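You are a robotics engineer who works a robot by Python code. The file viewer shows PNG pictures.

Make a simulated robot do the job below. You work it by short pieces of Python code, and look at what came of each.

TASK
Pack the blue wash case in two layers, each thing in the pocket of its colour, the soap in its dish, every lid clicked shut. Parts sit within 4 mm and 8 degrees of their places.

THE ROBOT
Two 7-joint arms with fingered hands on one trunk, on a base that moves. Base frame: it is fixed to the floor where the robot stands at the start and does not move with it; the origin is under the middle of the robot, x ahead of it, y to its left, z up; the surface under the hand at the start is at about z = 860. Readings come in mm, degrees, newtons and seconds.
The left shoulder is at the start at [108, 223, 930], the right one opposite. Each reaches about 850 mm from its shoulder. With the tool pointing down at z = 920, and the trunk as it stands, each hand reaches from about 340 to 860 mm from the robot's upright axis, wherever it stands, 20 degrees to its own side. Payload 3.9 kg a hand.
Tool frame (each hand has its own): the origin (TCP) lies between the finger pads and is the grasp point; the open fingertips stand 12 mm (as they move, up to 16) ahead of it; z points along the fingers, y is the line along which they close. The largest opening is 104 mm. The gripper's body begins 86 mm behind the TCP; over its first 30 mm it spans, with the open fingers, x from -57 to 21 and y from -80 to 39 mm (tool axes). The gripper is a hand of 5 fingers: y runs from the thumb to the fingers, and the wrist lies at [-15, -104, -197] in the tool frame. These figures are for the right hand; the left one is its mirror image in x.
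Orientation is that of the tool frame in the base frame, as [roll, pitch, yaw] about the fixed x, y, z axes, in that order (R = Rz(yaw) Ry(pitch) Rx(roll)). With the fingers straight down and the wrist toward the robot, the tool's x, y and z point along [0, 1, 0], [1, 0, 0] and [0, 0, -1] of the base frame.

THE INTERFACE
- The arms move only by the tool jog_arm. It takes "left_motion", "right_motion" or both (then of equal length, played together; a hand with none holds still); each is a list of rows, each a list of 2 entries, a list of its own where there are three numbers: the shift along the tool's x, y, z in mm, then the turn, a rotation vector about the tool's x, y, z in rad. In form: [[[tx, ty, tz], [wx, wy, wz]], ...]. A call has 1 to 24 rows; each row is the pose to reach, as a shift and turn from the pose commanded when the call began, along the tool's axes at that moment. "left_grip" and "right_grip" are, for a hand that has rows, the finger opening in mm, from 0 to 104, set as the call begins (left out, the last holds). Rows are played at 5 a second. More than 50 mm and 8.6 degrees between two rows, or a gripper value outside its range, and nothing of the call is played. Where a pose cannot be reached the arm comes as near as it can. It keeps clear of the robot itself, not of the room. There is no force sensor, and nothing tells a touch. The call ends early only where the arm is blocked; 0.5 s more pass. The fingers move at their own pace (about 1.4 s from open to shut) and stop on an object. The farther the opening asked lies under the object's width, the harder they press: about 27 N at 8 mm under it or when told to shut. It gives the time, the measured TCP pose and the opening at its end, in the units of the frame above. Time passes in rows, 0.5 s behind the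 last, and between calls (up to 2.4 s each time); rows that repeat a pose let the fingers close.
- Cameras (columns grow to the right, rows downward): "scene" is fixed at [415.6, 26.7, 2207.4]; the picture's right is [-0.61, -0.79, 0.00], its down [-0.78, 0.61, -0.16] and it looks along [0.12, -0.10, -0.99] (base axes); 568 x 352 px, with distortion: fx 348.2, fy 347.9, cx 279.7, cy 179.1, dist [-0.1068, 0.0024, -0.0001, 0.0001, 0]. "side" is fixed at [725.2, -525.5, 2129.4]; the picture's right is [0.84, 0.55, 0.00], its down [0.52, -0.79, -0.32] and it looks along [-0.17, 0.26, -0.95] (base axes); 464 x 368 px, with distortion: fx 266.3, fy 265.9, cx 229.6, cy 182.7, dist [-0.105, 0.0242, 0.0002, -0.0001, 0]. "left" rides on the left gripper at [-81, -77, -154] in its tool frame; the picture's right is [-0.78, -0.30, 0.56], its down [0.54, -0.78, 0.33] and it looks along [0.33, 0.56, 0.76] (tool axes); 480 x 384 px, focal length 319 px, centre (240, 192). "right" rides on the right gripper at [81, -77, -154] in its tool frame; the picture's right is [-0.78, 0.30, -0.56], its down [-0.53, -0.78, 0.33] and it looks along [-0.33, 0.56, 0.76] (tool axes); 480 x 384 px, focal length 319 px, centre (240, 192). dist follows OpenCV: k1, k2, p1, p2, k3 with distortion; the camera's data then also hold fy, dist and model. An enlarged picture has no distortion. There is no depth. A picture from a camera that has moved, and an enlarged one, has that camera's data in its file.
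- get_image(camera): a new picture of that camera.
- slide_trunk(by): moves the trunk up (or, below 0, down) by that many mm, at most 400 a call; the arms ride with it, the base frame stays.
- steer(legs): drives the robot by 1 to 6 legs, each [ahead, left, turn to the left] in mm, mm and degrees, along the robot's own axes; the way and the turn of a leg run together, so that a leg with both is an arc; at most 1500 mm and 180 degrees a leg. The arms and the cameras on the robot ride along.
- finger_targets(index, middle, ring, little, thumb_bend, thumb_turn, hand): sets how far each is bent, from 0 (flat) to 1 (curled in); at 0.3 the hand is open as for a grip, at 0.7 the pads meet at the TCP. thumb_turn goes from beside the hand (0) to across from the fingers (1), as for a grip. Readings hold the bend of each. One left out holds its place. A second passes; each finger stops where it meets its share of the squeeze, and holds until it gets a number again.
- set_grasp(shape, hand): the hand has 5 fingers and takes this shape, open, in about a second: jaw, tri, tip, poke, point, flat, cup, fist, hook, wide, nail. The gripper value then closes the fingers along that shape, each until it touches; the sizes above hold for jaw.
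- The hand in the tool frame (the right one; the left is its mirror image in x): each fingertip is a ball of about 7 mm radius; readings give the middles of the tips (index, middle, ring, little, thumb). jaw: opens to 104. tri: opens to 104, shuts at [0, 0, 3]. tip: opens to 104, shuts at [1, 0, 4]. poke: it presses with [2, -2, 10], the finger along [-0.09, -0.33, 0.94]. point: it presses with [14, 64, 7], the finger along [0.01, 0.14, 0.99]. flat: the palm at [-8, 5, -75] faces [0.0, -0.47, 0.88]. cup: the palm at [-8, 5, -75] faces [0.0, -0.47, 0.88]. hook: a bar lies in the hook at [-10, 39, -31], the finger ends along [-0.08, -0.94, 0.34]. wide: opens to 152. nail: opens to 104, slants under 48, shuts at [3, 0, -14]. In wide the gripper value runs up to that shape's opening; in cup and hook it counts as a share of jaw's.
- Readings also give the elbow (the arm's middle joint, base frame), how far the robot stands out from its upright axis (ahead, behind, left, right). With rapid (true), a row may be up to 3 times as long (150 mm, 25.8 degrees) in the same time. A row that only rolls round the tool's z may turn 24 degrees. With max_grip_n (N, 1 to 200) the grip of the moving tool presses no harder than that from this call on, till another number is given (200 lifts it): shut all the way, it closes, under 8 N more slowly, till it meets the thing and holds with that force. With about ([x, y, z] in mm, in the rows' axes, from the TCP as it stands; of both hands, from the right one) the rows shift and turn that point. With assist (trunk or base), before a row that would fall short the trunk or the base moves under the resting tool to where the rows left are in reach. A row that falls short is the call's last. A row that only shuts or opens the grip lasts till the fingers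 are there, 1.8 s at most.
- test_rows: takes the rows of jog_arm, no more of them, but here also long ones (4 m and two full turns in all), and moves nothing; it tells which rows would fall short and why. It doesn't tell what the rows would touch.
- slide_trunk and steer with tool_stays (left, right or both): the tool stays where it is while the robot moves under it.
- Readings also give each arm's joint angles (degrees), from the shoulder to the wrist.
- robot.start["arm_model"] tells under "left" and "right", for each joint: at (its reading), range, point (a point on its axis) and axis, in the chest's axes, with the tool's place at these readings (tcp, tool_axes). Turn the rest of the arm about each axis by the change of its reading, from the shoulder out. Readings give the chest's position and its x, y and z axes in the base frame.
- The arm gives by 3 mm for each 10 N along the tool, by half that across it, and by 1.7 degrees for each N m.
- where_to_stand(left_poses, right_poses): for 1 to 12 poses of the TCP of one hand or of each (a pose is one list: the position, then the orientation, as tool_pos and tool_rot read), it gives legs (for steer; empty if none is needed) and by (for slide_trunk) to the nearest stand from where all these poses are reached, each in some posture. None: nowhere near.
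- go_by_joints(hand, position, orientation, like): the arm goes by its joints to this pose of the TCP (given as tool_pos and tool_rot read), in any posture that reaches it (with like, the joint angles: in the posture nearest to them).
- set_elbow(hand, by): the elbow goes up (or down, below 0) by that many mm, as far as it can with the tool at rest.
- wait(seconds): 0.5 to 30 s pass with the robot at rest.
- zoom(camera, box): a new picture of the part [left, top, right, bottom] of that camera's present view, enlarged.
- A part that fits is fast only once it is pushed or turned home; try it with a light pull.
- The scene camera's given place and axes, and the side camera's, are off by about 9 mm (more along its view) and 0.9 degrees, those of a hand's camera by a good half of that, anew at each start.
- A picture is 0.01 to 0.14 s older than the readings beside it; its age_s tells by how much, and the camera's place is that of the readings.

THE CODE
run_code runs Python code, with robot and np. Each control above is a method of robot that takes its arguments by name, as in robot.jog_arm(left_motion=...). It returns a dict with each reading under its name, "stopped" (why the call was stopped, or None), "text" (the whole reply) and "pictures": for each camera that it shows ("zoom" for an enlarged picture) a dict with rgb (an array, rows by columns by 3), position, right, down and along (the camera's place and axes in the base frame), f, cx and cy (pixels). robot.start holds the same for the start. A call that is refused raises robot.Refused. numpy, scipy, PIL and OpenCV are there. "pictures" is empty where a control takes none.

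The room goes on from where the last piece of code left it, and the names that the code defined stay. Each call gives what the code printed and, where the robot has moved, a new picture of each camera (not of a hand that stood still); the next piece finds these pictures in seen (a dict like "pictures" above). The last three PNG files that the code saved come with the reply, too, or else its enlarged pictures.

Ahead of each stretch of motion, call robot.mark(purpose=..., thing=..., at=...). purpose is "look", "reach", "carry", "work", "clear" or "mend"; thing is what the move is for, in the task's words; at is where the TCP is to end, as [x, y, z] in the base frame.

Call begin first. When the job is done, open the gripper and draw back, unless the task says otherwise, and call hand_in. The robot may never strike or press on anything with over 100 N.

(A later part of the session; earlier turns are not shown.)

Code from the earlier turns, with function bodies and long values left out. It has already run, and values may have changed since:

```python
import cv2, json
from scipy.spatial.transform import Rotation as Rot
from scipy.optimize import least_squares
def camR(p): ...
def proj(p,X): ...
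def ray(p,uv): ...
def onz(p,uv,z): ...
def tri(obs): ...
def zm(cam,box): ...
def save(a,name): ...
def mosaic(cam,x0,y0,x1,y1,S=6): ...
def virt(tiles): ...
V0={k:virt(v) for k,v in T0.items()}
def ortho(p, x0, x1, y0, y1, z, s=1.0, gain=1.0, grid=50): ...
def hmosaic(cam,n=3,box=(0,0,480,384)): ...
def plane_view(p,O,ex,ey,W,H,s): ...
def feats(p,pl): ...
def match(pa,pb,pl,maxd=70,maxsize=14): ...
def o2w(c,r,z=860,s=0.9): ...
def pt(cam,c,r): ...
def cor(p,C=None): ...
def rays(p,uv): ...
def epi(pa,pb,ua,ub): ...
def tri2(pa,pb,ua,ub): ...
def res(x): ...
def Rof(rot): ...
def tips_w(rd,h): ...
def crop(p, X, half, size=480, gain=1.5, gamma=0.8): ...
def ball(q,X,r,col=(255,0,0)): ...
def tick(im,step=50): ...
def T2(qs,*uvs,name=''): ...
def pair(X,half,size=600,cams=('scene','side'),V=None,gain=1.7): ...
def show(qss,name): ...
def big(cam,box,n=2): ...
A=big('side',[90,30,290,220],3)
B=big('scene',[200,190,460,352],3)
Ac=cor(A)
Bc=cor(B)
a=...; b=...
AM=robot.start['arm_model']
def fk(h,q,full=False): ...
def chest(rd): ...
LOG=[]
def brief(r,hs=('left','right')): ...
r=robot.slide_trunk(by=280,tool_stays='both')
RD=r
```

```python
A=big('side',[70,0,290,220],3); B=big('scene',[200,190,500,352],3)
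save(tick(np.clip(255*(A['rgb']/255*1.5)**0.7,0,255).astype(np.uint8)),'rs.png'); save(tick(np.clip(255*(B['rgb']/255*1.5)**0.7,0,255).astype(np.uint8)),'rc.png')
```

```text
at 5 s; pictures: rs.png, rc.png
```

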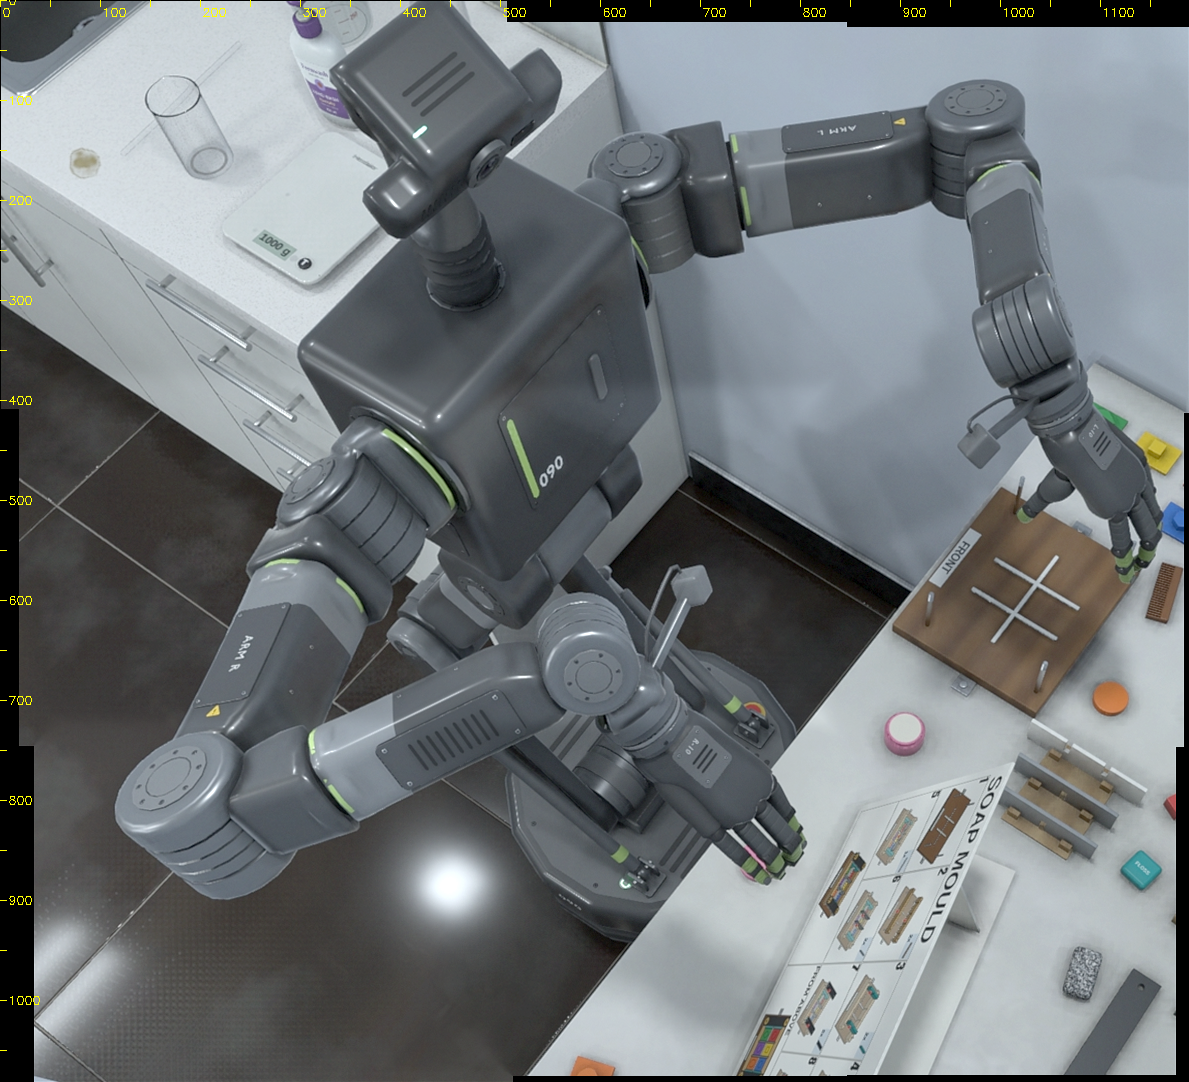

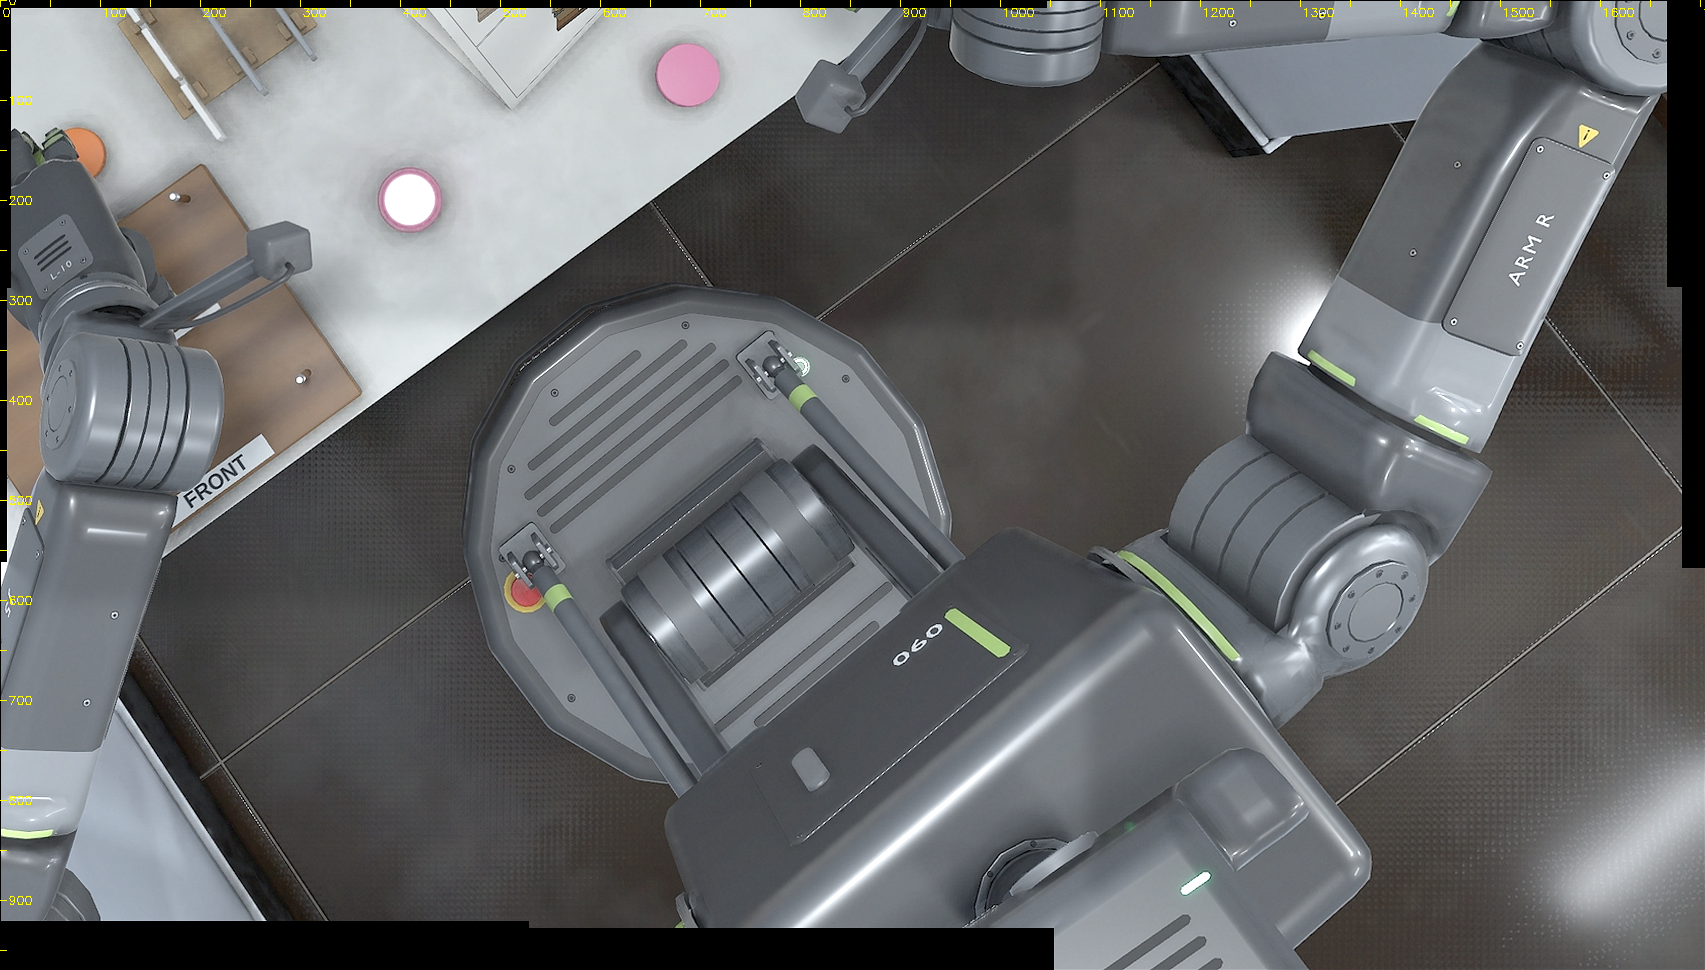

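```python
Ac=cor(A);Bc=cor(B)
print(tri([(Ac,(536,496)),(Bc,(952,615))]),tri([(Ac,(511,422)),(Bc,(1004,651))]))
for z in (900,950,1000): print('waist hub',onz(Ac,(478,595),z))
t_=robot.test_rows(left_motion=[[[200,0,100],[0,0,0]],[[260,-100,200],[0,0,0]],[[260,300,200],[0,0,0]]])
print(t_)
import inspect
print([m for m in dir(robot) if not m.startswith('_')])
```

```text
(array([  81.9,  -68.1, 1156.6]), [0.7768811732743289, 0.7768811732743325]) (array([  86.6,  -67.9, 1263.5]), [0.5134966773708242, 0.513496677370798])
waist hub [-57.9 -98.3 900. ]
waist hub [ -26.2 -115.2  950. ]
waist hub [   5.6 -132.  1000. ]
{'stopped': None, 'text': 'left hand would fall short: row 3 (row 3: the arm is stretched; short by 152.0 mm and 0.0 degrees; no clear posture reaches the last pose from here; it does with the base 200.0 mm ahead and 0.0 to the left and the trunk moved by -150.0; with assist the robot looks for a place from which the rows are in reach)\nleft fingertips at the last pose, as now bent (base frame): [[904.0, 437.0, 944.0], [905.0, 454.0, 943.0], [906.0, 471.0, 947.0], [903.0, 486.0, 966.0], [787.0, 443.0, 945.0]]', 'left hand would fall short': 'row 3 (row 3: the arm is stretched; short by 152.0 mm and 0.0 degrees; no clear posture reaches the last pose from here; it does with the base 200.0 mm ahead and 0.0 to the left and the trunk moved by -150.0; with assist the robot looks for a place from which the rows are in reach)', 'left fingertips at the last pose, as now bent (base frame)': [[904.0, 437.0, 944.0], [905.0, 454.0, 943.0], [906.0, 471.0, 947.0], [903.0, 486.0, 966.0], [787.0, 443.0, 945.0]], 'pictures': {}}
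['Refused', 'start']
at 5 s; pictures: scene, side
```

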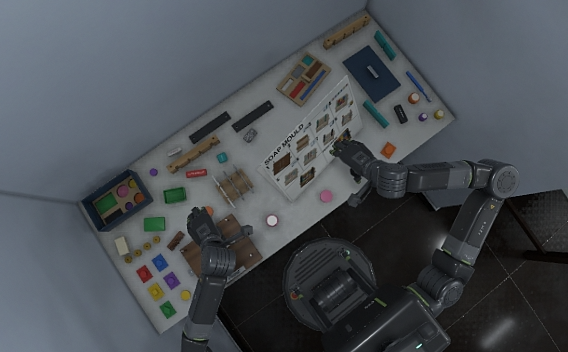

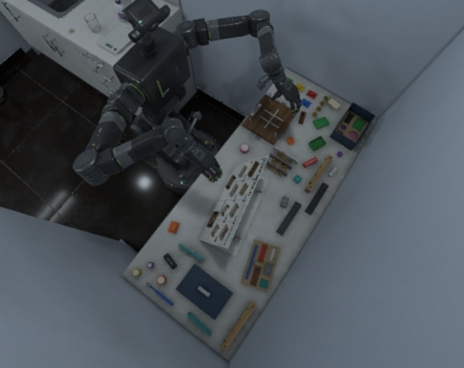

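```python
def orth(R):
    u,_,v=np.linalg.svd(R); return u@v
for h in AM: AM[h]['tool_axes']=orth(np.array(AM[h]['tool_axes'])).tolist()
_A={h:(np.array(AM[h]['point'],float),np.array(AM[h]['axis'],float)/np.linalg.norm(AM[h]['axis'],axis=1,keepdims=True),np.array(AM[h]['at'],float),np.array(AM[h]['tcp'],float),np.array(AM[h]['tool_axes']).T,np.array(AM[h]['range'],float)) for h in AM}
def rv2m(a,th):
    K=np.array([[0,-a[2],a[1]],[a[2],0,-a[0]],[-a[1],a[0],0]]); return np.eye(3)+np.sin(th)*K+(1-np.cos(th))*K@K
def fk(h,q,full=False):
    P_,A_,at,tcp,TA,_=_A[h]; R=np.eye(3); t=np.zeros(3); pts=np.zeros((7,3)); axs=np.zeros((7,3))
    for i in range(7):
        pts[i]=R@P_[i]+t; axs[i]=R@A_[i]
        Ri=rv2m(A_[i],np.radians(q[i]-at[i])); t=t+R@(P_[i]-Ri@P_[i]); R=R@Ri
    return (R@tcp+t,R@TA,pts,axs) if full else (R@tcp+t,R@TA)
def rlog(R): return cv2.Rodrigues(np.ascontiguousarray(R))[0].ravel()
def jac(h,q):
    P,R,pts,axs=fk(h,q,True); return P,R,np.vstack([np.cross(axs,P-pts).T,axs.T*300]),pts
def ik(h,q,P,R,ch,it=30,lim=True):
    cp,cR=ch; Pl=cR.T@(np.array(P,float)-cp); Rl=cR.T@R; q=np.array(q,float); rg=_A[h][5]
    for k in range(it):
        p,r_,J,_=jac(h,q); e=np.r_[Pl-p,300*rlog(Rl@r_.T)]
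        if np.linalg.norm(e)<0.2: break
        n=np.linalg.norm(e); 
        if n>60: e*=60/n
        free=np.ones(7,bool)
        for _ in range(3):
            Jf=J*free; dq=np.degrees(Jf.T@np.linalg.solve(Jf@Jf.T+100*np.eye(6),e))
            bad=((q+dq<rg[:,0])|(q+dq>rg[:,1]))&free
            if not lim or not bad.any(): break
            free&=~bad
        q=q+dq
        if lim: q=np.clip(q,rg[:,0]-.4,rg[:,1]+.4)
    p,r_=fk(h,q); return q,np.linalg.norm(np.r_[Pl-p,300*rlog(Rl@r_.T)])
c0=chest(robot.start);c1=chest(RD)
for h in('left','right'):
    q=np.array(robot.start[h+'_joint angles']); P=np.array(robot.start[h+'_tool_pos']);R_=Rof(robot.start[h+'_tool_rot'])
    for s_ in np.linspace(0,1,30):
        ch=(c0[0]*(1-s_)+c1[0]*s_,orth(c0[1]*(1-s_)+c1[1]*s_)); q,e=ik(h,q,P,R_,ch)
    print(h,q,e,RD[h+'_joint angles'], c1[0]+c1[1]@fk(h,RD[h+'_joint angles'])[0])
```

```text
left [ 96.   42.3 -79.3  97.   66.1 -82.3  54.2] 0.0009614894462385242 [95.9, 42.8, -79.0, 98.1, 66.0, -82.6, 54.8] [ 544.7  182.2 1147.3]
right [ 122.2   61.1 -101.   118.5  -99.5   77.8 -121.3] 0.0007041338874345953 [122.6, 61.5, -101.0, 119.4, -99.5, 78.0, -120.9] [ 437.2 -244.  1181.2]
at 5 s; pictures: none, as the robot has not moved
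```

```python
robot.mark(purpose='reach',thing='yellow lid',at=[435,445,885])
r=robot.set_grasp(shape='tip',hand='left'); LOG.append(r)
robot.mark(purpose='reach',thing='yellow jar',at=[380,-749,895])
r=robot.set_grasp(shape='tip',hand='right'); LOG.append(r); RD=r
for h in('left','right'): print(r[h+'_bend'],r[h+'_fingertips'],r[h+'_gripper_width'],r[h+'_tool_pos'],r[h+'_tool_rot'])
def look(cam,X,half,minpx=None):
    # sharp zoom of a camera round world point X (half size in mm)
    p=dict(robot.start['pictures'][cam]) if cam in('scene','side') else dict(handcam(cam,RD))
    p['cam']=cam; p=cor(p); H,W=robot.start['pictures'][cam]['rgb'].shape[:2]
    uv=proj(p,X)[0]; d=(np.array(X)-p['position'])@p['along']; hp=half*p['f']/d
    hx=max(hp,hp*W/H); hy=max(hp,hp*H/W)
    box=[max(0,uv[0]-hx),max(0,uv[1]-hy),min(W,uv[0]+hx),min(H,uv[1]+hy)]
    z=zm(cam,box); z['cam']=cam; return z
HC={}
for h in('left','right'):
    p=robot.start['pictures'][h]; Rt=Rof(robot.start[h+'_tool_rot'])
    HC[h]=(Rt.T@(p['position']-robot.start[h+'_tool_pos']),camR(p)@Rt); print(h,HC[h][0],HC[h][1].round(3).tolist())
def handcam(h,rd):
    Rt=Rof(rd[h+'_tool_rot']); M_=HC[h][1]@Rt.T
    return dict(position=np.array(rd[h+'_tool_pos'])+Rt@HC[h][0],right=M_[0],down=M_[1],along=M_[2],f=318.9,cx=240.,cy=192.,cam=h)
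HV={}
rows=[]
for h in('left','right'):
    T=tips_w(RD,h); row=[]; X=np.array(RD[h+'_tool_pos'])+[-10,0,45]
    for c in('scene','side',h):
        if c==h: v=hmosaic(h,2); v['cam']=h
        else: v=look(c,X,100)
        HV[h,c]=v
        q=crop(cor(v),X,100,600)
        for t_ in T: ball(q,t_,7)
        row.append(tick(q['rgb']))
    rows.append(np.hstack(row))
save(np.vstack(rows),'tips.png')
```

```text
[0.31, 0.93, 0.95, 0.96, 0.3, 0.97] [[-0.1, 57.8, 2.5], [9.5, -3.8, -46.3], [25.3, -7.1, -54.8], [35.5, -7.9, -61.9], [-0.1, -59.7, 1.6]] 97.8 [548.7, 182.2, 1147.4] [-179.8, 0.0, 90.1]
[0.31, 0.9, 0.92, 0.92, 0.3, 0.97] [[0.9, 58.4, 2.1], [-9.4, -3.9, -42.9], [-25.3, -8.1, -50.0], [-36.4, -9.0, -54.7], [0.0, -59.2, 2.3]] 103.4 [441.9, -243.5, 1181.1] [-179.8, 0.0, 90.0]
left [ -82.3  -79.6 -153.2] [[-0.776, -0.297, 0.556], [0.535, -0.777, 0.332], [0.334, 0.555, 0.762]]
right [  82.4  -78.6 -153.6] [[-0.776, 0.294, -0.559], [-0.535, -0.776, 0.334], [-0.335, 0.558, 0.759]]
at 8 s; pictures: scene, left, side, tips.png
```

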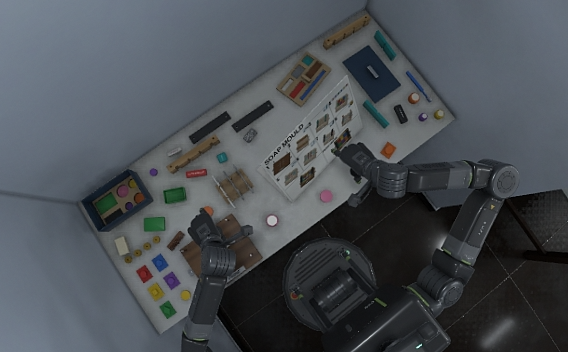

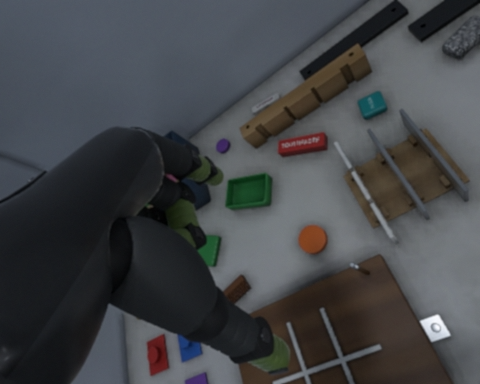

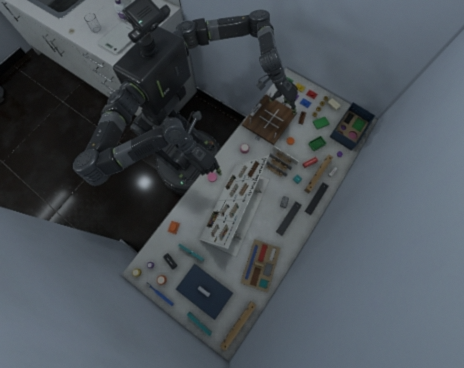

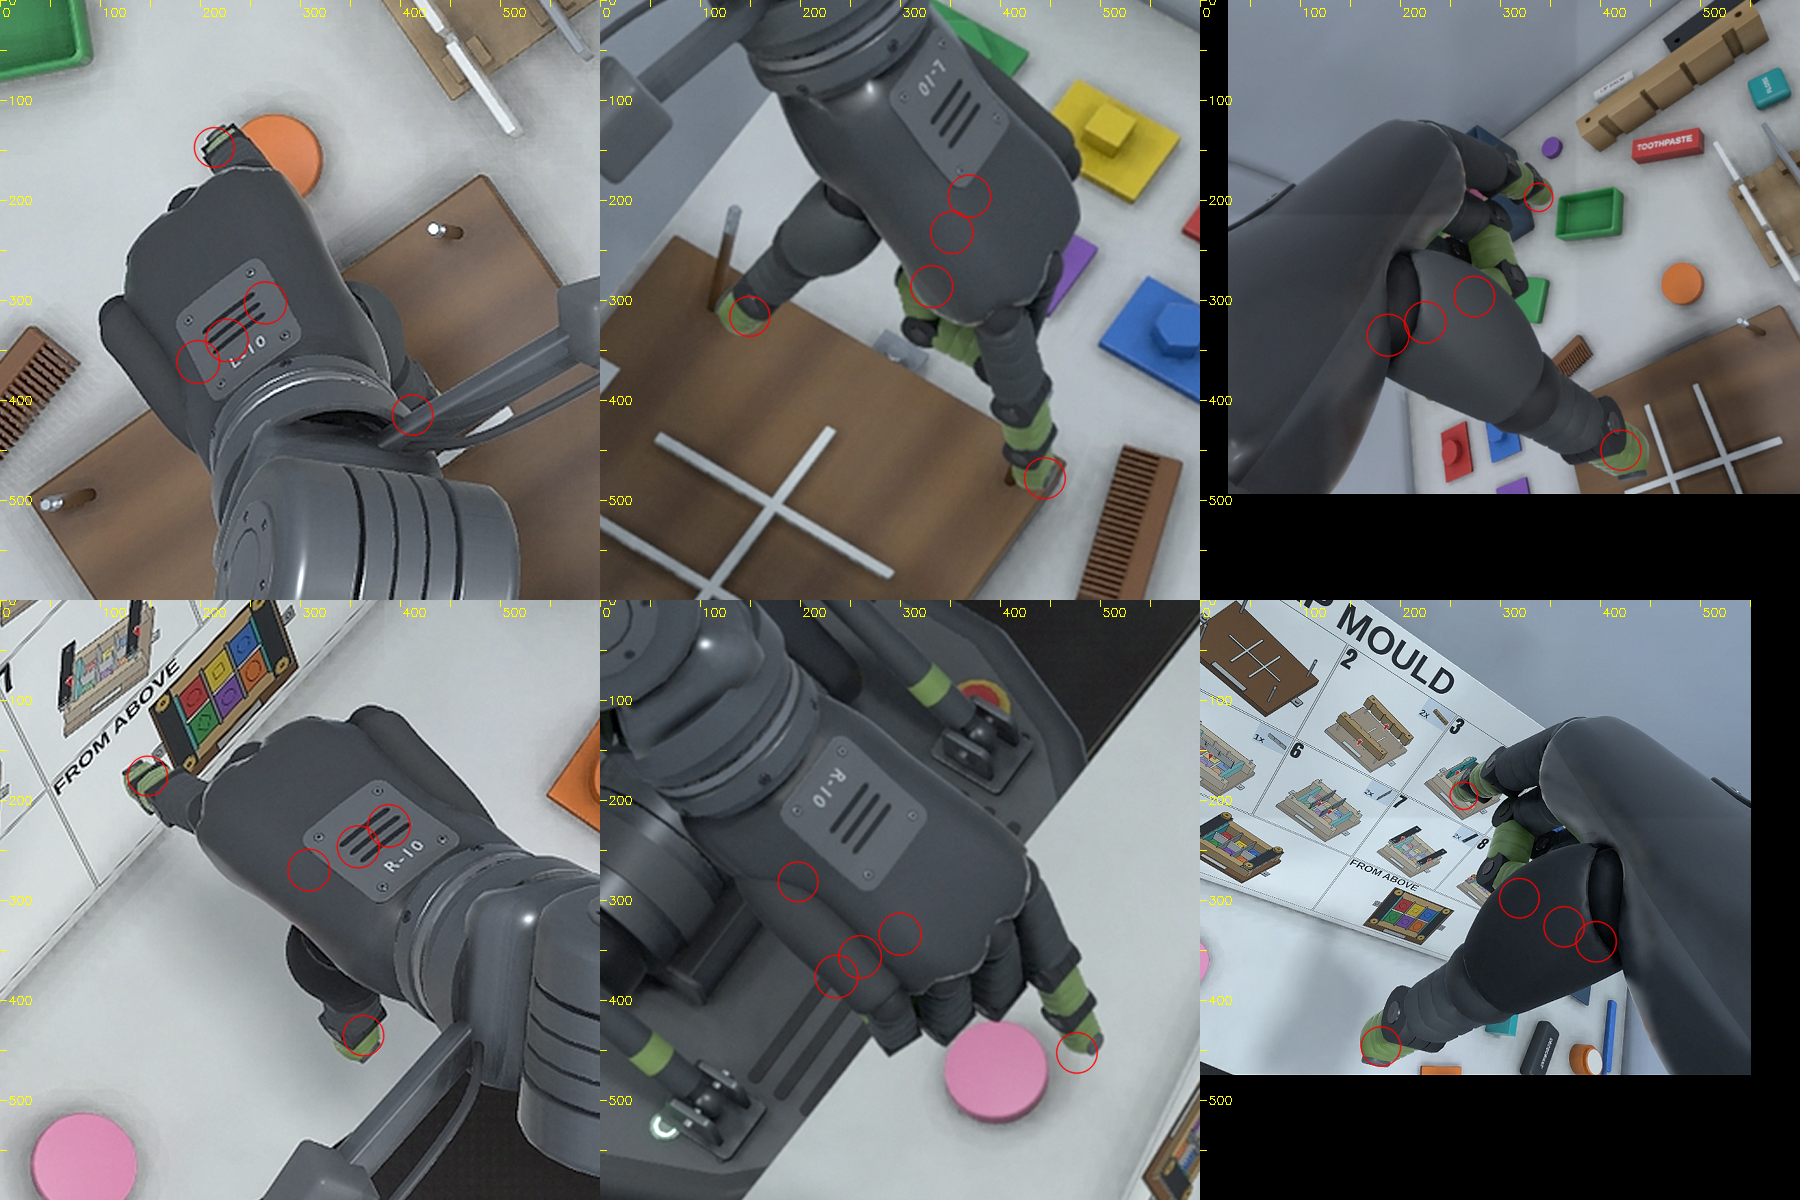

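```python
def toolpt(rd,h,p): return np.array(rd[h+'_tool_pos'])+Rof(rd[h+'_tool_rot'])@np.array(p,float)
def intool(rd,h,X): return (np.array(X)-rd[h+'_tool_pos'])@Rof(rd[h+'_tool_rot'])
QQ={}
rows=[]
for nm,p_ in (('index',[0,35,-30]),('thumb',[0,-50,-35])):
    X=toolpt(RD,'left',p_); row=[]
    for c in('side','left'):
        v=look(c,X,60); q=crop(cor(v),X,55,800,2.2,0.7); QQ[nm,c]=q; row.append(tick(q['rgb']))
    rows.append(np.hstack(row))
save(np.vstack(rows),'fing.png')
```

```text
at 10 s; pictures: fing.png
```

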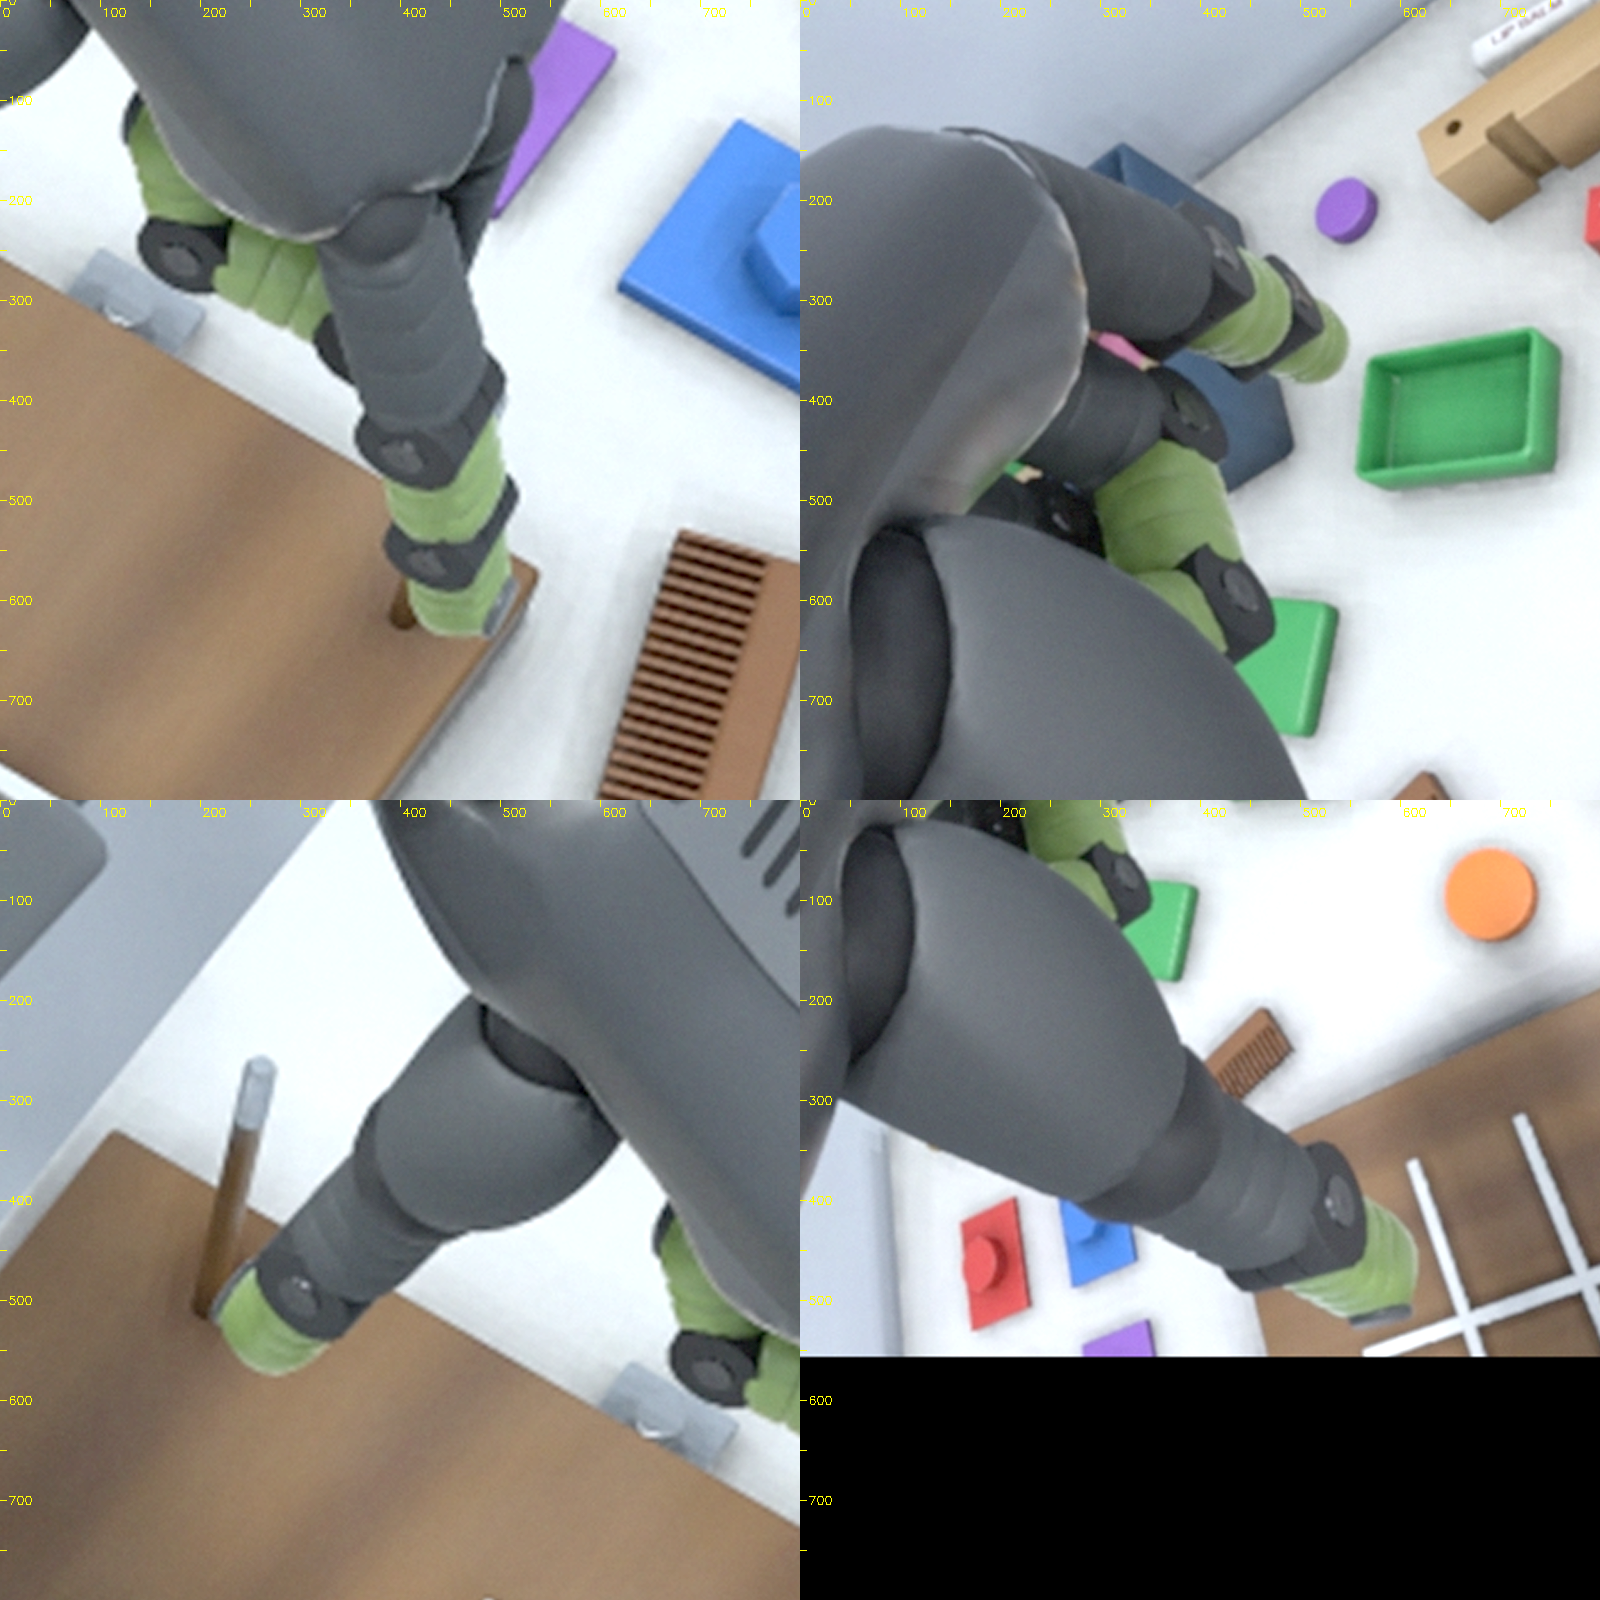

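```python
for nm,g,a,b in [('idx PIP','index',(404,455),(420,247)),('idx DIP','index',(425,563),(497,293)),('mid DIP','index',(178,260),(437,588)),('mid PIP','index',(352,352),(384,400)),('idx nail','index',(500,607),None),('thumb IP','thumb',(301,494),(538,397)),('thumb MCP','thumb',(405,390),(350,330)),('thumb nail','thumb',(228,490),(582,515))]:
    if b is None: continue
    X,e=tri([(QQ[g,'side'],a),(QQ[g,'left'],b)]); print(nm,intool(RD,'left',X),np.round(e,1))
```

```text
idx PIP [-18.1  41.5 -44. ] [0.5 0.5]
idx DIP [-14.3  49.2 -20.5] [0.2 0.2]
mid DIP [ -3.7  -0.1 -38.5] [0.3 0.3]
mid PIP [ -4.6  27.2 -40.3] [0.1 0.1]
thumb IP [-15.9 -55.6 -27.4] [0.6 0.6]
thumb MCP [-12.  -45.7 -55.9] [1.3 1.3]
thumb nail [ -6.7 -69.   -8.1] [0.1 0.1]
at 10 s; pictures: none, as the robot has not moved
```

```python
from scipy.ndimage import map_coordinates, gaussian_filter1d
def Rz(d): return rv2m(np.array([0,0,1.]),np.radians(d))
def Rx(d): return rv2m(np.array([1.,0,0]),np.radians(d))
def Ry(d): return rv2m(np.array([0,1.,0]),np.radians(d))
def lab(p):
    if '_lab' not in p:
        im=p['rgb'].astype(np.float32)/255; g=np.clip(0.6/max(0.05,np.percentile(im.max(2),90)),0.8,3)
        L=cv2.cvtColor(np.clip(im*g,0,1),cv2.COLOR_RGB2Lab); p['_lab']=L
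    return p['_lab']
def circ(c,r,z,n=48):
    t=np.arange(n)*2*np.pi/n; return np.c_[c[0]+r*np.cos(t),c[1]+r*np.sin(t),np.full(n,z)]
def rect(c,a,b,z): return np.array([[c[0]+a/2,c[1]+b/2,z],[c[0]+a/2,c[1]-b/2,z],[c[0]-a/2,c[1]-b/2,z],[c[0]-a/2,c[1]+b/2,z]])
_sd=np.array([[np.cos(u)*np.cos(v),np.sin(u)*np.cos(v),np.sin(v)] for u in np.radians([0,22.5,45,67.5,90]) for v in np.radians([0,22.5,45,67.5,90])])
def rbox(a,b,h,r):
    return np.vstack([(np.array([a/2-r,b/2-r,h/2-r])+r*_sd)*[i,j,k] for i in(1,-1) for j in(1,-1) for k in(1,-1)])+[0,0,h/2]
def rcyl(d,h,r=1.0):
    return np.vstack([circ((0,0),d/2-r+r*np.cos(v),z0+s*r*np.sin(v),64) for z0,s in((r,-1),(h-r,1)) for v in np.radians([0,30,60,90])])
def efit(model,x0,free,views,rng=(4,2,1.2),vis=None,wl=1.0,minc=2.0,prior=None,step=2.0,verbose=True):
    """model(x)->list of (type,V[,viewnames]); type 'loop','line','hull'"""
    x=dict(x0); info=None
    for R_ in rng:
        S=[]; cur=model(x)
        for vi,p in enumerate(views):
            L=lab(p); H,W=L.shape[:2]
            for ci,cv_ in enumerate(cur):
                ty,V=cv_[:2]
                if len(cv_)>2 and cv_[2] is not None and p['cam'] not in cv_[2] and vi not in cv_[2]: continue
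                uv=proj(p,V); k=p['f']/np.mean((V-p['position'])@p['along'])
                idx=cv2.convexHull(uv.astype(np.float32),returnPoints=False).ravel() if ty=='hull' else np.arange(len(V))
                ia=idx if ty!='line' else idx[:-1]; ib=np.roll(idx,-1) if ty!='line' else idx[1:]
                ln=np.linalg.norm(uv[ib]-uv[ia],axis=1); cum=np.r_[0,np.cumsum(ln)]
                s_=np.arange(step*k/2,cum[-1],step*k); j=np.searchsorted(cum,s_,side='right')-1; w=(s_-cum[j])/ln[j]
                if len(V)<=8:
                    ok=(w*ln[j]>1.5*k)&((1-w)*ln[j]>1.5*k); j=j[ok];w=w[ok]
                a_,b_=ia[j],ib[j]; X=V[a_]*(1-w[:,None])+V[b_]*w[:,None]; u=proj(p,X)
                t_=uv[b_]-uv[a_]; t_/=np.linalg.norm(t_,axis=1,keepdims=True); n=np.c_[t_[:,1],-t_[:,0]]
                ok=(u[:,0]>R_*k+3)&(u[:,0]<W-R_*k-3)&(u[:,1]>R_*k+3)&(u[:,1]<H-R_*k-3)
                if vis is not None and len(X): ok&=vis(p,X,x,ci)
                if not ok.any(): continue
                a_,b_,w,u,n,t_=a_[ok],b_[ok],w[ok],u[ok],n[ok],t_[ok]
                ds=np.arange(-R_-1,R_+1.01,0.1); prof=0
                for o in(-0.6,0,0.6):
                    G=u[:,None,:]+n[:,None,:]*ds[None,:,None]*k+t_[:,None,:]*o*k
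                    prof=prof+np.stack([map_coordinates(L[...,c],[G[...,1],G[...,0]],order=1,mode='nearest') for c in range(3)],-1)/3
                g=gaussian_filter1d(prof,max(2.5,6/k),axis=1,order=1)*10; g[...,0]*=wl; g=np.linalg.norm(g,axis=2)
                g2=g*np.exp(-0.5*(ds/(1.3*R_))**2); g2[:,:10]=0; g2[:,-10:]=0
                m=g2.argmax(1); mm=np.array([max(0,i-3)+g[r_,max(0,i-3):i+4].argmax() for r_,i in enumerate(m)])
                gs=g[np.arange(len(m)),mm]; ok=(gs>minc)&(mm>9)&(mm<len(ds)-10)
                if ok.any(): S.append((vi,ci,a_[ok],b_[ok],w[ok],(u+n*ds[mm][:,None]*k)[ok],n[ok],k))
        def rs(v):
            y=dict(x); y.update(zip(free,v)); cur=model(y); out=[]
            for vi,ci,a_,b_,w,e,n,k in S:
                V=cur[ci][1]; out.append(((proj(views[vi],V[a_]*(1-w[:,None])+V[b_]*w[:,None])-e)*n).sum(1)/k)
            out.append(np.array([(y[f]-x0[f])/((prior or {}).get(f,20))*0.3 for f in free]))
            return np.concatenate(out)
        s=least_squares(rs,[x[f] for f in free],loss='cauchy',f_scale=max(0.25,R_/5)); x.update(zip(free,map(float,s.x)))
    r_=s.fun[:-len(free)]
    if verbose: print({f:round(x[f],1) for f in free},'n',len(r_),'med',np.median(abs(r_)).round(2),'inl',(abs(r_)<0.6).mean().round(2))
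    efit.S=S
    return x
def draw(q,curves,col=(255,0,0),S=None,vi=None):
    im=q['rgb'].copy()
    for cv_ in curves:
        ty,V=cv_[:2]; uv=proj(q,V)
        if ty=='hull': uv=cv2.convexHull(uv.astype(np.float32))[:,0]
        cv2.polylines(im,[np.round(uv*16).astype(np.int32)],ty!='line',col,1,cv2.LINE_AA,4)
    return im
def place(V,x,y,yaw,z=0): return V@Rz(yaw).T+[x,y,z]
# case frame: a (far), b (left)
case0=dict(x=870.2,y=448.2,yaw=-3.6,zi=895.,zr=956.,zl=925.,zf=884.,A=129.,B=206.,BL=194.,AO=137.,BO=214.,ga=26.1,gb=53.,gw=54.5,gl=80.3,ka=-36.7,kb=53.,kw=33.,kl=77.5,pa=30.,pb=-27.4,pd=50.,ua=-33.6,ub=-19.1,ud=34.,oa=-33.,ob=-68.,od=45.,ya=34.,yb=-72.,yd=40.)
def case_model(c):
    P=lambda V:place(V,c['x'],c['y'],c['yaw'])
    out=[('loop',P(rect((c['ga'],c['gb']),c['gw'],c['gl'],c['zi']))),('loop',P(rect((c['ka'],c['kb']),c['kw'],c['kl'],c['zi'])))]
    for k in 'puoy': out.append(('loop',P(circ((c[k+'a'],c[k+'b']),c[k+'d']/2,c['zi']))))
    out.append(('loop',P(rect((0,0),c['A'],c['BL'],c['zi']))))
    return out
def case_vis(p,X,c,ci):
    Xl=(X-[c['x'],c['y'],0])@Rz(c['yaw']); C=(p['position']-[c['x'],c['y'],0])@Rz(c['yaw'])
    t=(c['zr']-Xl[:,2])/(C[2]-Xl[:,2]); Y=Xl+(C-Xl)*t[:,None]
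    return (abs(Y[:,0])<c['A']/2-2.5)&(abs(Y[:,1])<c['B']/2-2.5)
def case_extra(c):
    P=lambda V:place(V,c['x'],c['y'],c['yaw'])
    return [('loop',P(rect((0,0),c['A'],c['B'],c['zr']))),('loop',P(rect((0,0),c['AO'],c['BO'],c['zr']))),('line',P(rect((0,0),c['A'],c['BL'],c['zl'])[[3,0]])),('line',P(rect((0,0),c['A'],c['B'],c['zl'])[[3,0]]))]
qs=[crop(cor(V0[c]),[875,450,915],140,900,1.9,0.8) for c in('scene','side')]
save(np.hstack([tick(draw(q,case_model(case0)+case_extra(case0))) for q in qs]),'case.png')
```

```text
at 10 s; pictures: case.png
```

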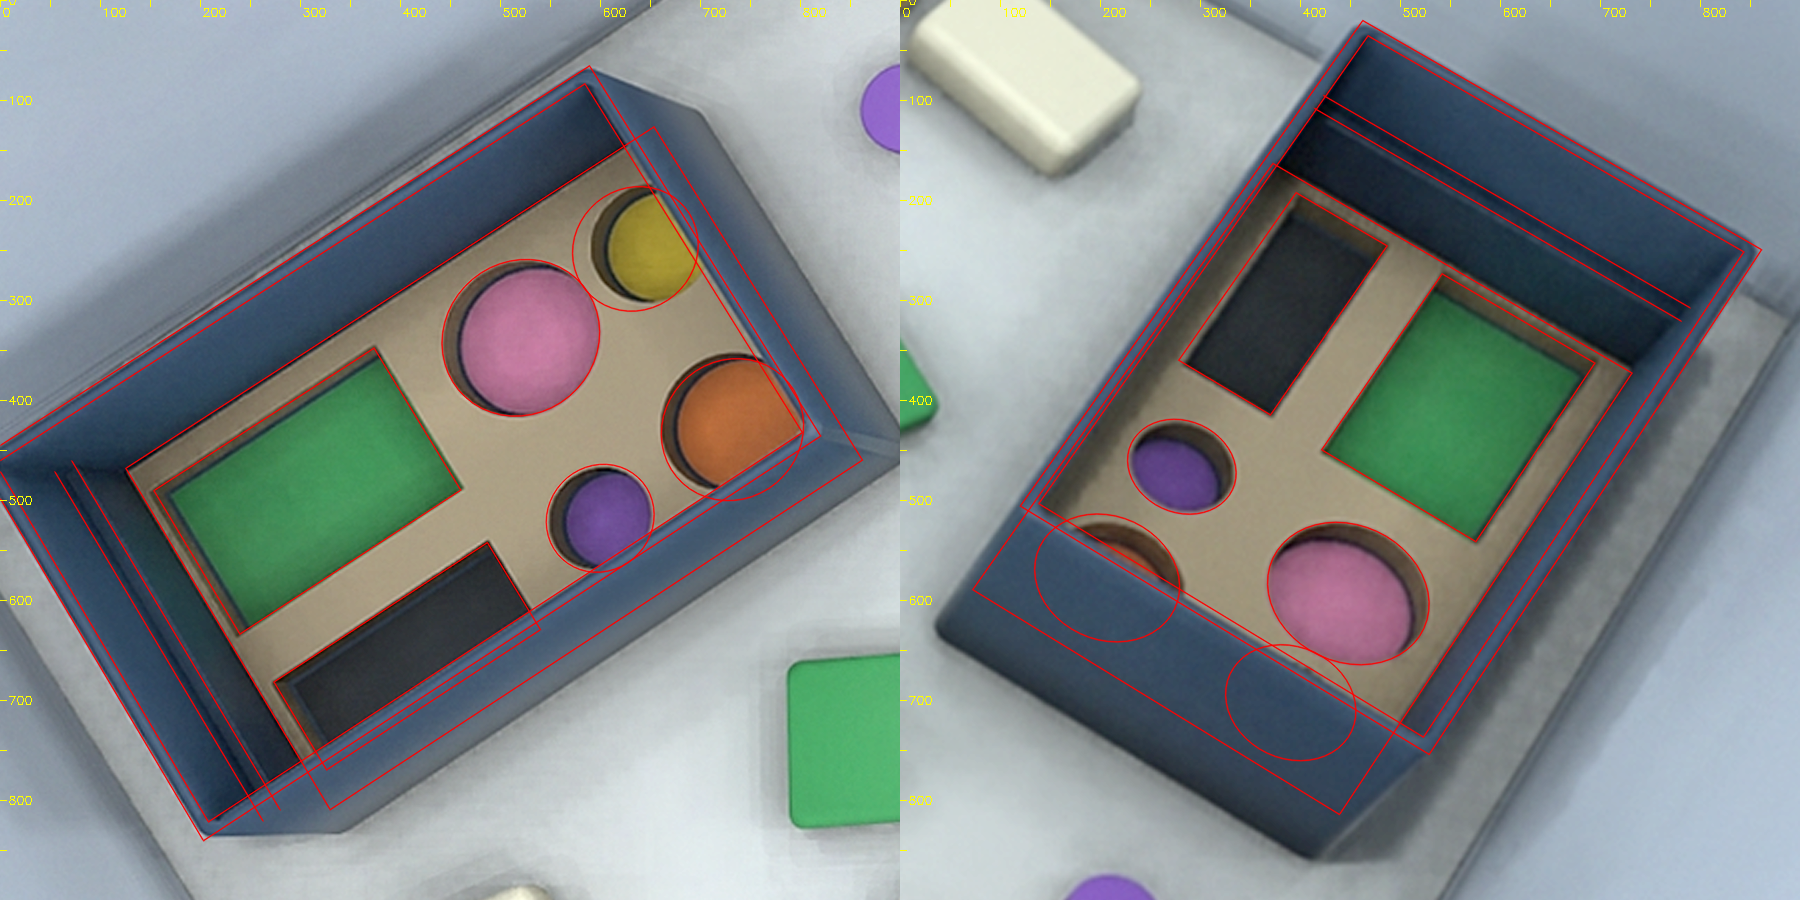

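```python
F0=[cor(V0['scene']),cor(V0['side'])]
case0.update(ya=33.,yb=-76.,yd=37.,oa=-31.,ob=-70.,od=44.,ud=33.,zl=917.)
def case_all(c):
    return case_model(c)+[('hull',place(rbox(c['AO'],c['BO'],c['zr']-c['z0'],2.),c['x'],c['y'],c['yaw'],c['z0']))]
case0['z0']=877.
fr='x y yaw zi zr z0 A BL AO BO ga gb gw gl ka kb kw kl pa pb pd ua ub ud oa ob od ya yb yd'.split()
case1=efit(case_all,case0,fr,F0,vis=lambda p,X,c,ci: case_vis(p,X,c,ci) if ci<7 else np.ones(len(X),bool),rng=(3,2,1.2))
def box_model(o): return [('hull',place(rbox(o['a'],o['b'],o['h'],min(o['r'],o['h']/2-.01)),o['x'],o['y'],o['yaw'],o['z']))]
def cyl_model(o): return [('hull',place(rcyl(o['d'],o['h'],1.),o['x'],o['y'],0,o['z']))]
def jar_model(o):
    return [('hull',place(np.vstack([rcyl(o['d'],o['hb'],1.5),circ((0,0),o['dn']/2,o['h'],64)]),o['x'],o['y'],0,o['z'])),('loop',circ((o['x'],o['y']),o['dw']/2,o['z']+o['h']))]
O0={'dish':dict(x=760,y=267,yaw=63,a=76,b=50,h=20,r=2,z=877),'dishlid':dict(x=720,y=394,yaw=57,a=76,b=50,h=10,r=2,z=877),'soap':dict(x=725,y=540,yaw=-14,a=65,b=42,h=16,r=4,z=877),
'deo':dict(x=480,y=-632,yaw=-18,a=72,b=30,h=22,r=3,z=876),'paste':dict(x=775,y=148,yaw=62,a=76,b=22,h=18,r=1,z=877),'floss':dict(x=765,y=31,yaw=-10,a=34,b=34,h=15,r=4,z=877),
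'pumice':dict(x=767,y=-106,yaw=102,a=54,b=33,h=18,r=5,z=877),'balm':dict(x=899,y=168,yaw=79,a=56,b=15,h=15,r=3,z=877),'comb':dict(x=618,y=362,yaw=104,a=77,b=26,h=10,r=1,z=877)}
C0={'ylid':dict(x=437,y=452,d=34,h=11,z=877),'olid':dict(x=630,y=200,d=41,h=11,z=877),'ulid':dict(x=885,y=281,d=30,h=11,z=877),'plid':dict(x=406,y=-193,d=46,h=11,z=877)}
J0={'ojar':dict(x=493.5,y=-711,d=41,hb=22,h=28,dn=35,dw=31,z=876),'ujar':dict(x=412.4,y=-688,d=29,hb=22,h=28,dn=23,dw=19,z=876),'yjar':dict(x=380.3,y=-749,d=34,hb=22,h=28,dn=29,dw=25,z=876),'pjar':dict(x=455,y=25,d=46,hb=22,h=28,dn=40,dw=37,z=876)}
def contact(items,name,views,half=55,size=300,cols=6):
    ims=[]
    for o,mod in items:
        for v in views:
            q=crop(v,[o['x'],o['y'],o['z']+8],half,size,1.7); ims.append(draw(q,mod(o)))
    while len(ims)%cols: ims.append(ims[0]*0)
    save(np.vstack([np.hstack(ims[i:i+cols]) for i in range(0,len(ims),cols)]),name)
OB={}
for k,o in O0.items(): print(k,end=' '); OB[k]=efit(box_model,o,['x','y','yaw','a','b','h','z'],F0,rng=(6,4,2,1.2),prior={'z':3})
for k,o in C0.items(): print(k,end=' '); OB[k]=efit(cyl_model,o,['x','y','d','h','z'],F0 if k=='ulid' else F0[:1] if k in('ylid','plid') else [F0[1],cor(V0['left'])],rng=(8,4,2,1.2),prior={'z':1,'h':1.5})
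for k,o in J0.items(): print(k,end=' '); OB[k]=efit(jar_model,o,['x','y','d','hb','h','dn','dw','z'],F0,rng=(3,2,1.2),prior={'z':3})
contact([(OB[k],box_model) for k in O0]+[(OB[k],cyl_model) for k in C0]+[(OB[k],jar_model) for k in J0],'objs.png',F0,cols=6)
```

```text
{'x': 869.8, 'y': 447.6, 'yaw': -3.3, 'zi': 894.7, 'zr': 958.8, 'z0': 878.7, 'A': 128.3, 'BL': 195.7, 'AO': 136.9, 'BO': 214.0, 'ga': 27.1, 'gb': 54.0, 'gw': 55.4, 'gl': 82.8, 'ka': -34.9, 'kb': 54.0, 'kw': 31.9, 'kl': 78.9, 'pa': 30.1, 'pb': -26.8, 'pd': 49.8, 'ua': -33.1, 'ub': -18.1, 'ud': 32.1, 'oa': -30.1, 'ob': -67.7, 'od': 43.5, 'ya': 32.9, 'yb': -76.4, 'yd': 38.2} n 1762 med 0.1 inl 0.9
dish {'x': 759.2, 'y': 265.1, 'yaw': 63.5, 'a': 78.7, 'b': 50.8, 'h': 24.2, 'z': 880.2} n 266 med 0.13 inl 0.73
dishlid {'x': 719.4, 'y': 392.6, 'yaw': 56.6, 'a': 82.6, 'b': 52.5, 'h': -4.2, 'z': 890.6} n 242 med 0.11 inl 0.83
soap {'x': 727.8, 'y': 539.8, 'yaw': -15.0, 'a': 64.9, 'b': 40.9, 'h': 15.7, 'z': 884.0} n 211 med 0.18 inl 0.9
deo {'x': 476.9, 'y': -629.9, 'yaw': -16.3, 'a': 73.9, 'b': 23.2, 'h': 40.3, 'z': 861.0} n 181 med 0.1 inl 0.85
paste {'x': 776.7, 'y': 149.5, 'yaw': 60.9, 'a': 81.0, 'b': 23.0, 'h': 2.3, 'z': 894.8} n 196 med 0.08 inl 0.94
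floss {'x': 766.0, 'y': 36.2, 'yaw': -13.3, 'a': 34.5, 'b': 34.5, 'h': 14.1, 'z': 878.4} n 130 med 0.1 inl 0.98
pumice {'x': 771.3, 'y': -102.5, 'yaw': 103.5, 'a': 53.4, 'b': 28.9, 'h': 24.9, 'z': 869.0} n 150 med 0.18 inl 0.84
balm {'x': 902.7, 'y': 171.0, 'yaw': 79.4, 'a': 55.1, 'b': 9.3, 'h': 21.0, 'z': 872.5} n 116 med 0.11 inl 0.88
comb {'x': 619.6, 'y': 364.4, 'yaw': 104.0, 'a': 78.0, 'b': 27.1, 'h': 7.4, 'z': 879.2} n 205 med 0.09 inl 1.0
ylid {'x': 436.2, 'y': 456.3, 'd': 35.1, 'h': 1.4, 'z': 877.0} n 56 med 0.05 inl 1.0
olid {'x': 634.6, 'y': 203.9, 'd': 40.1, 'h': 11.0, 'z': 877.8} n 130 med 0.1 inl 0.98
ulid {'x': 886.5, 'y': 281.5, 'd': 28.9, 'h': 10.2, 'z': 879.4} n 98 med 0.11 inl 0.99
plid {'x': 406.2, 'y': -187.5, 'd': 46.5, 'h': 2.3, 'z': 877.0} n 73 med 0.09 inl 1.0
ojar {'x': 493.5, 'y': -711.1, 'd': 40.6, 'hb': 23.1, 'h': 27.8, 'dn': 33.9, 'dw': 30.3, 'z': 875.9} n 240 med 0.08 inl 0.98
ujar {'x': 412.5, 'y': -688.2, 'd': 28.9, 'hb': 23.1, 'h': 27.8, 'dn': 22.2, 'dw': 18.7, 'z': 875.9} n 166 med 0.08 inl 0.95
yjar {'x': 380.5, 'y': -748.9, 'd': 34.8, 'hb': 22.8, 'h': 27.6, 'dn': 28.1, 'dw': 24.3, 'z': 875.7} n 204 med 0.09 inl 0.99
pjar {'x': 456.9, 'y': 27.3, 'd': 44.7, 'hb': 15.8, 'h': 32.1, 'dn': 38.7, 'dw': 38.9, 'z': 875.0} n 161 med 0.38 inl 0.66
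at 10 s; pictures: objs.png
```

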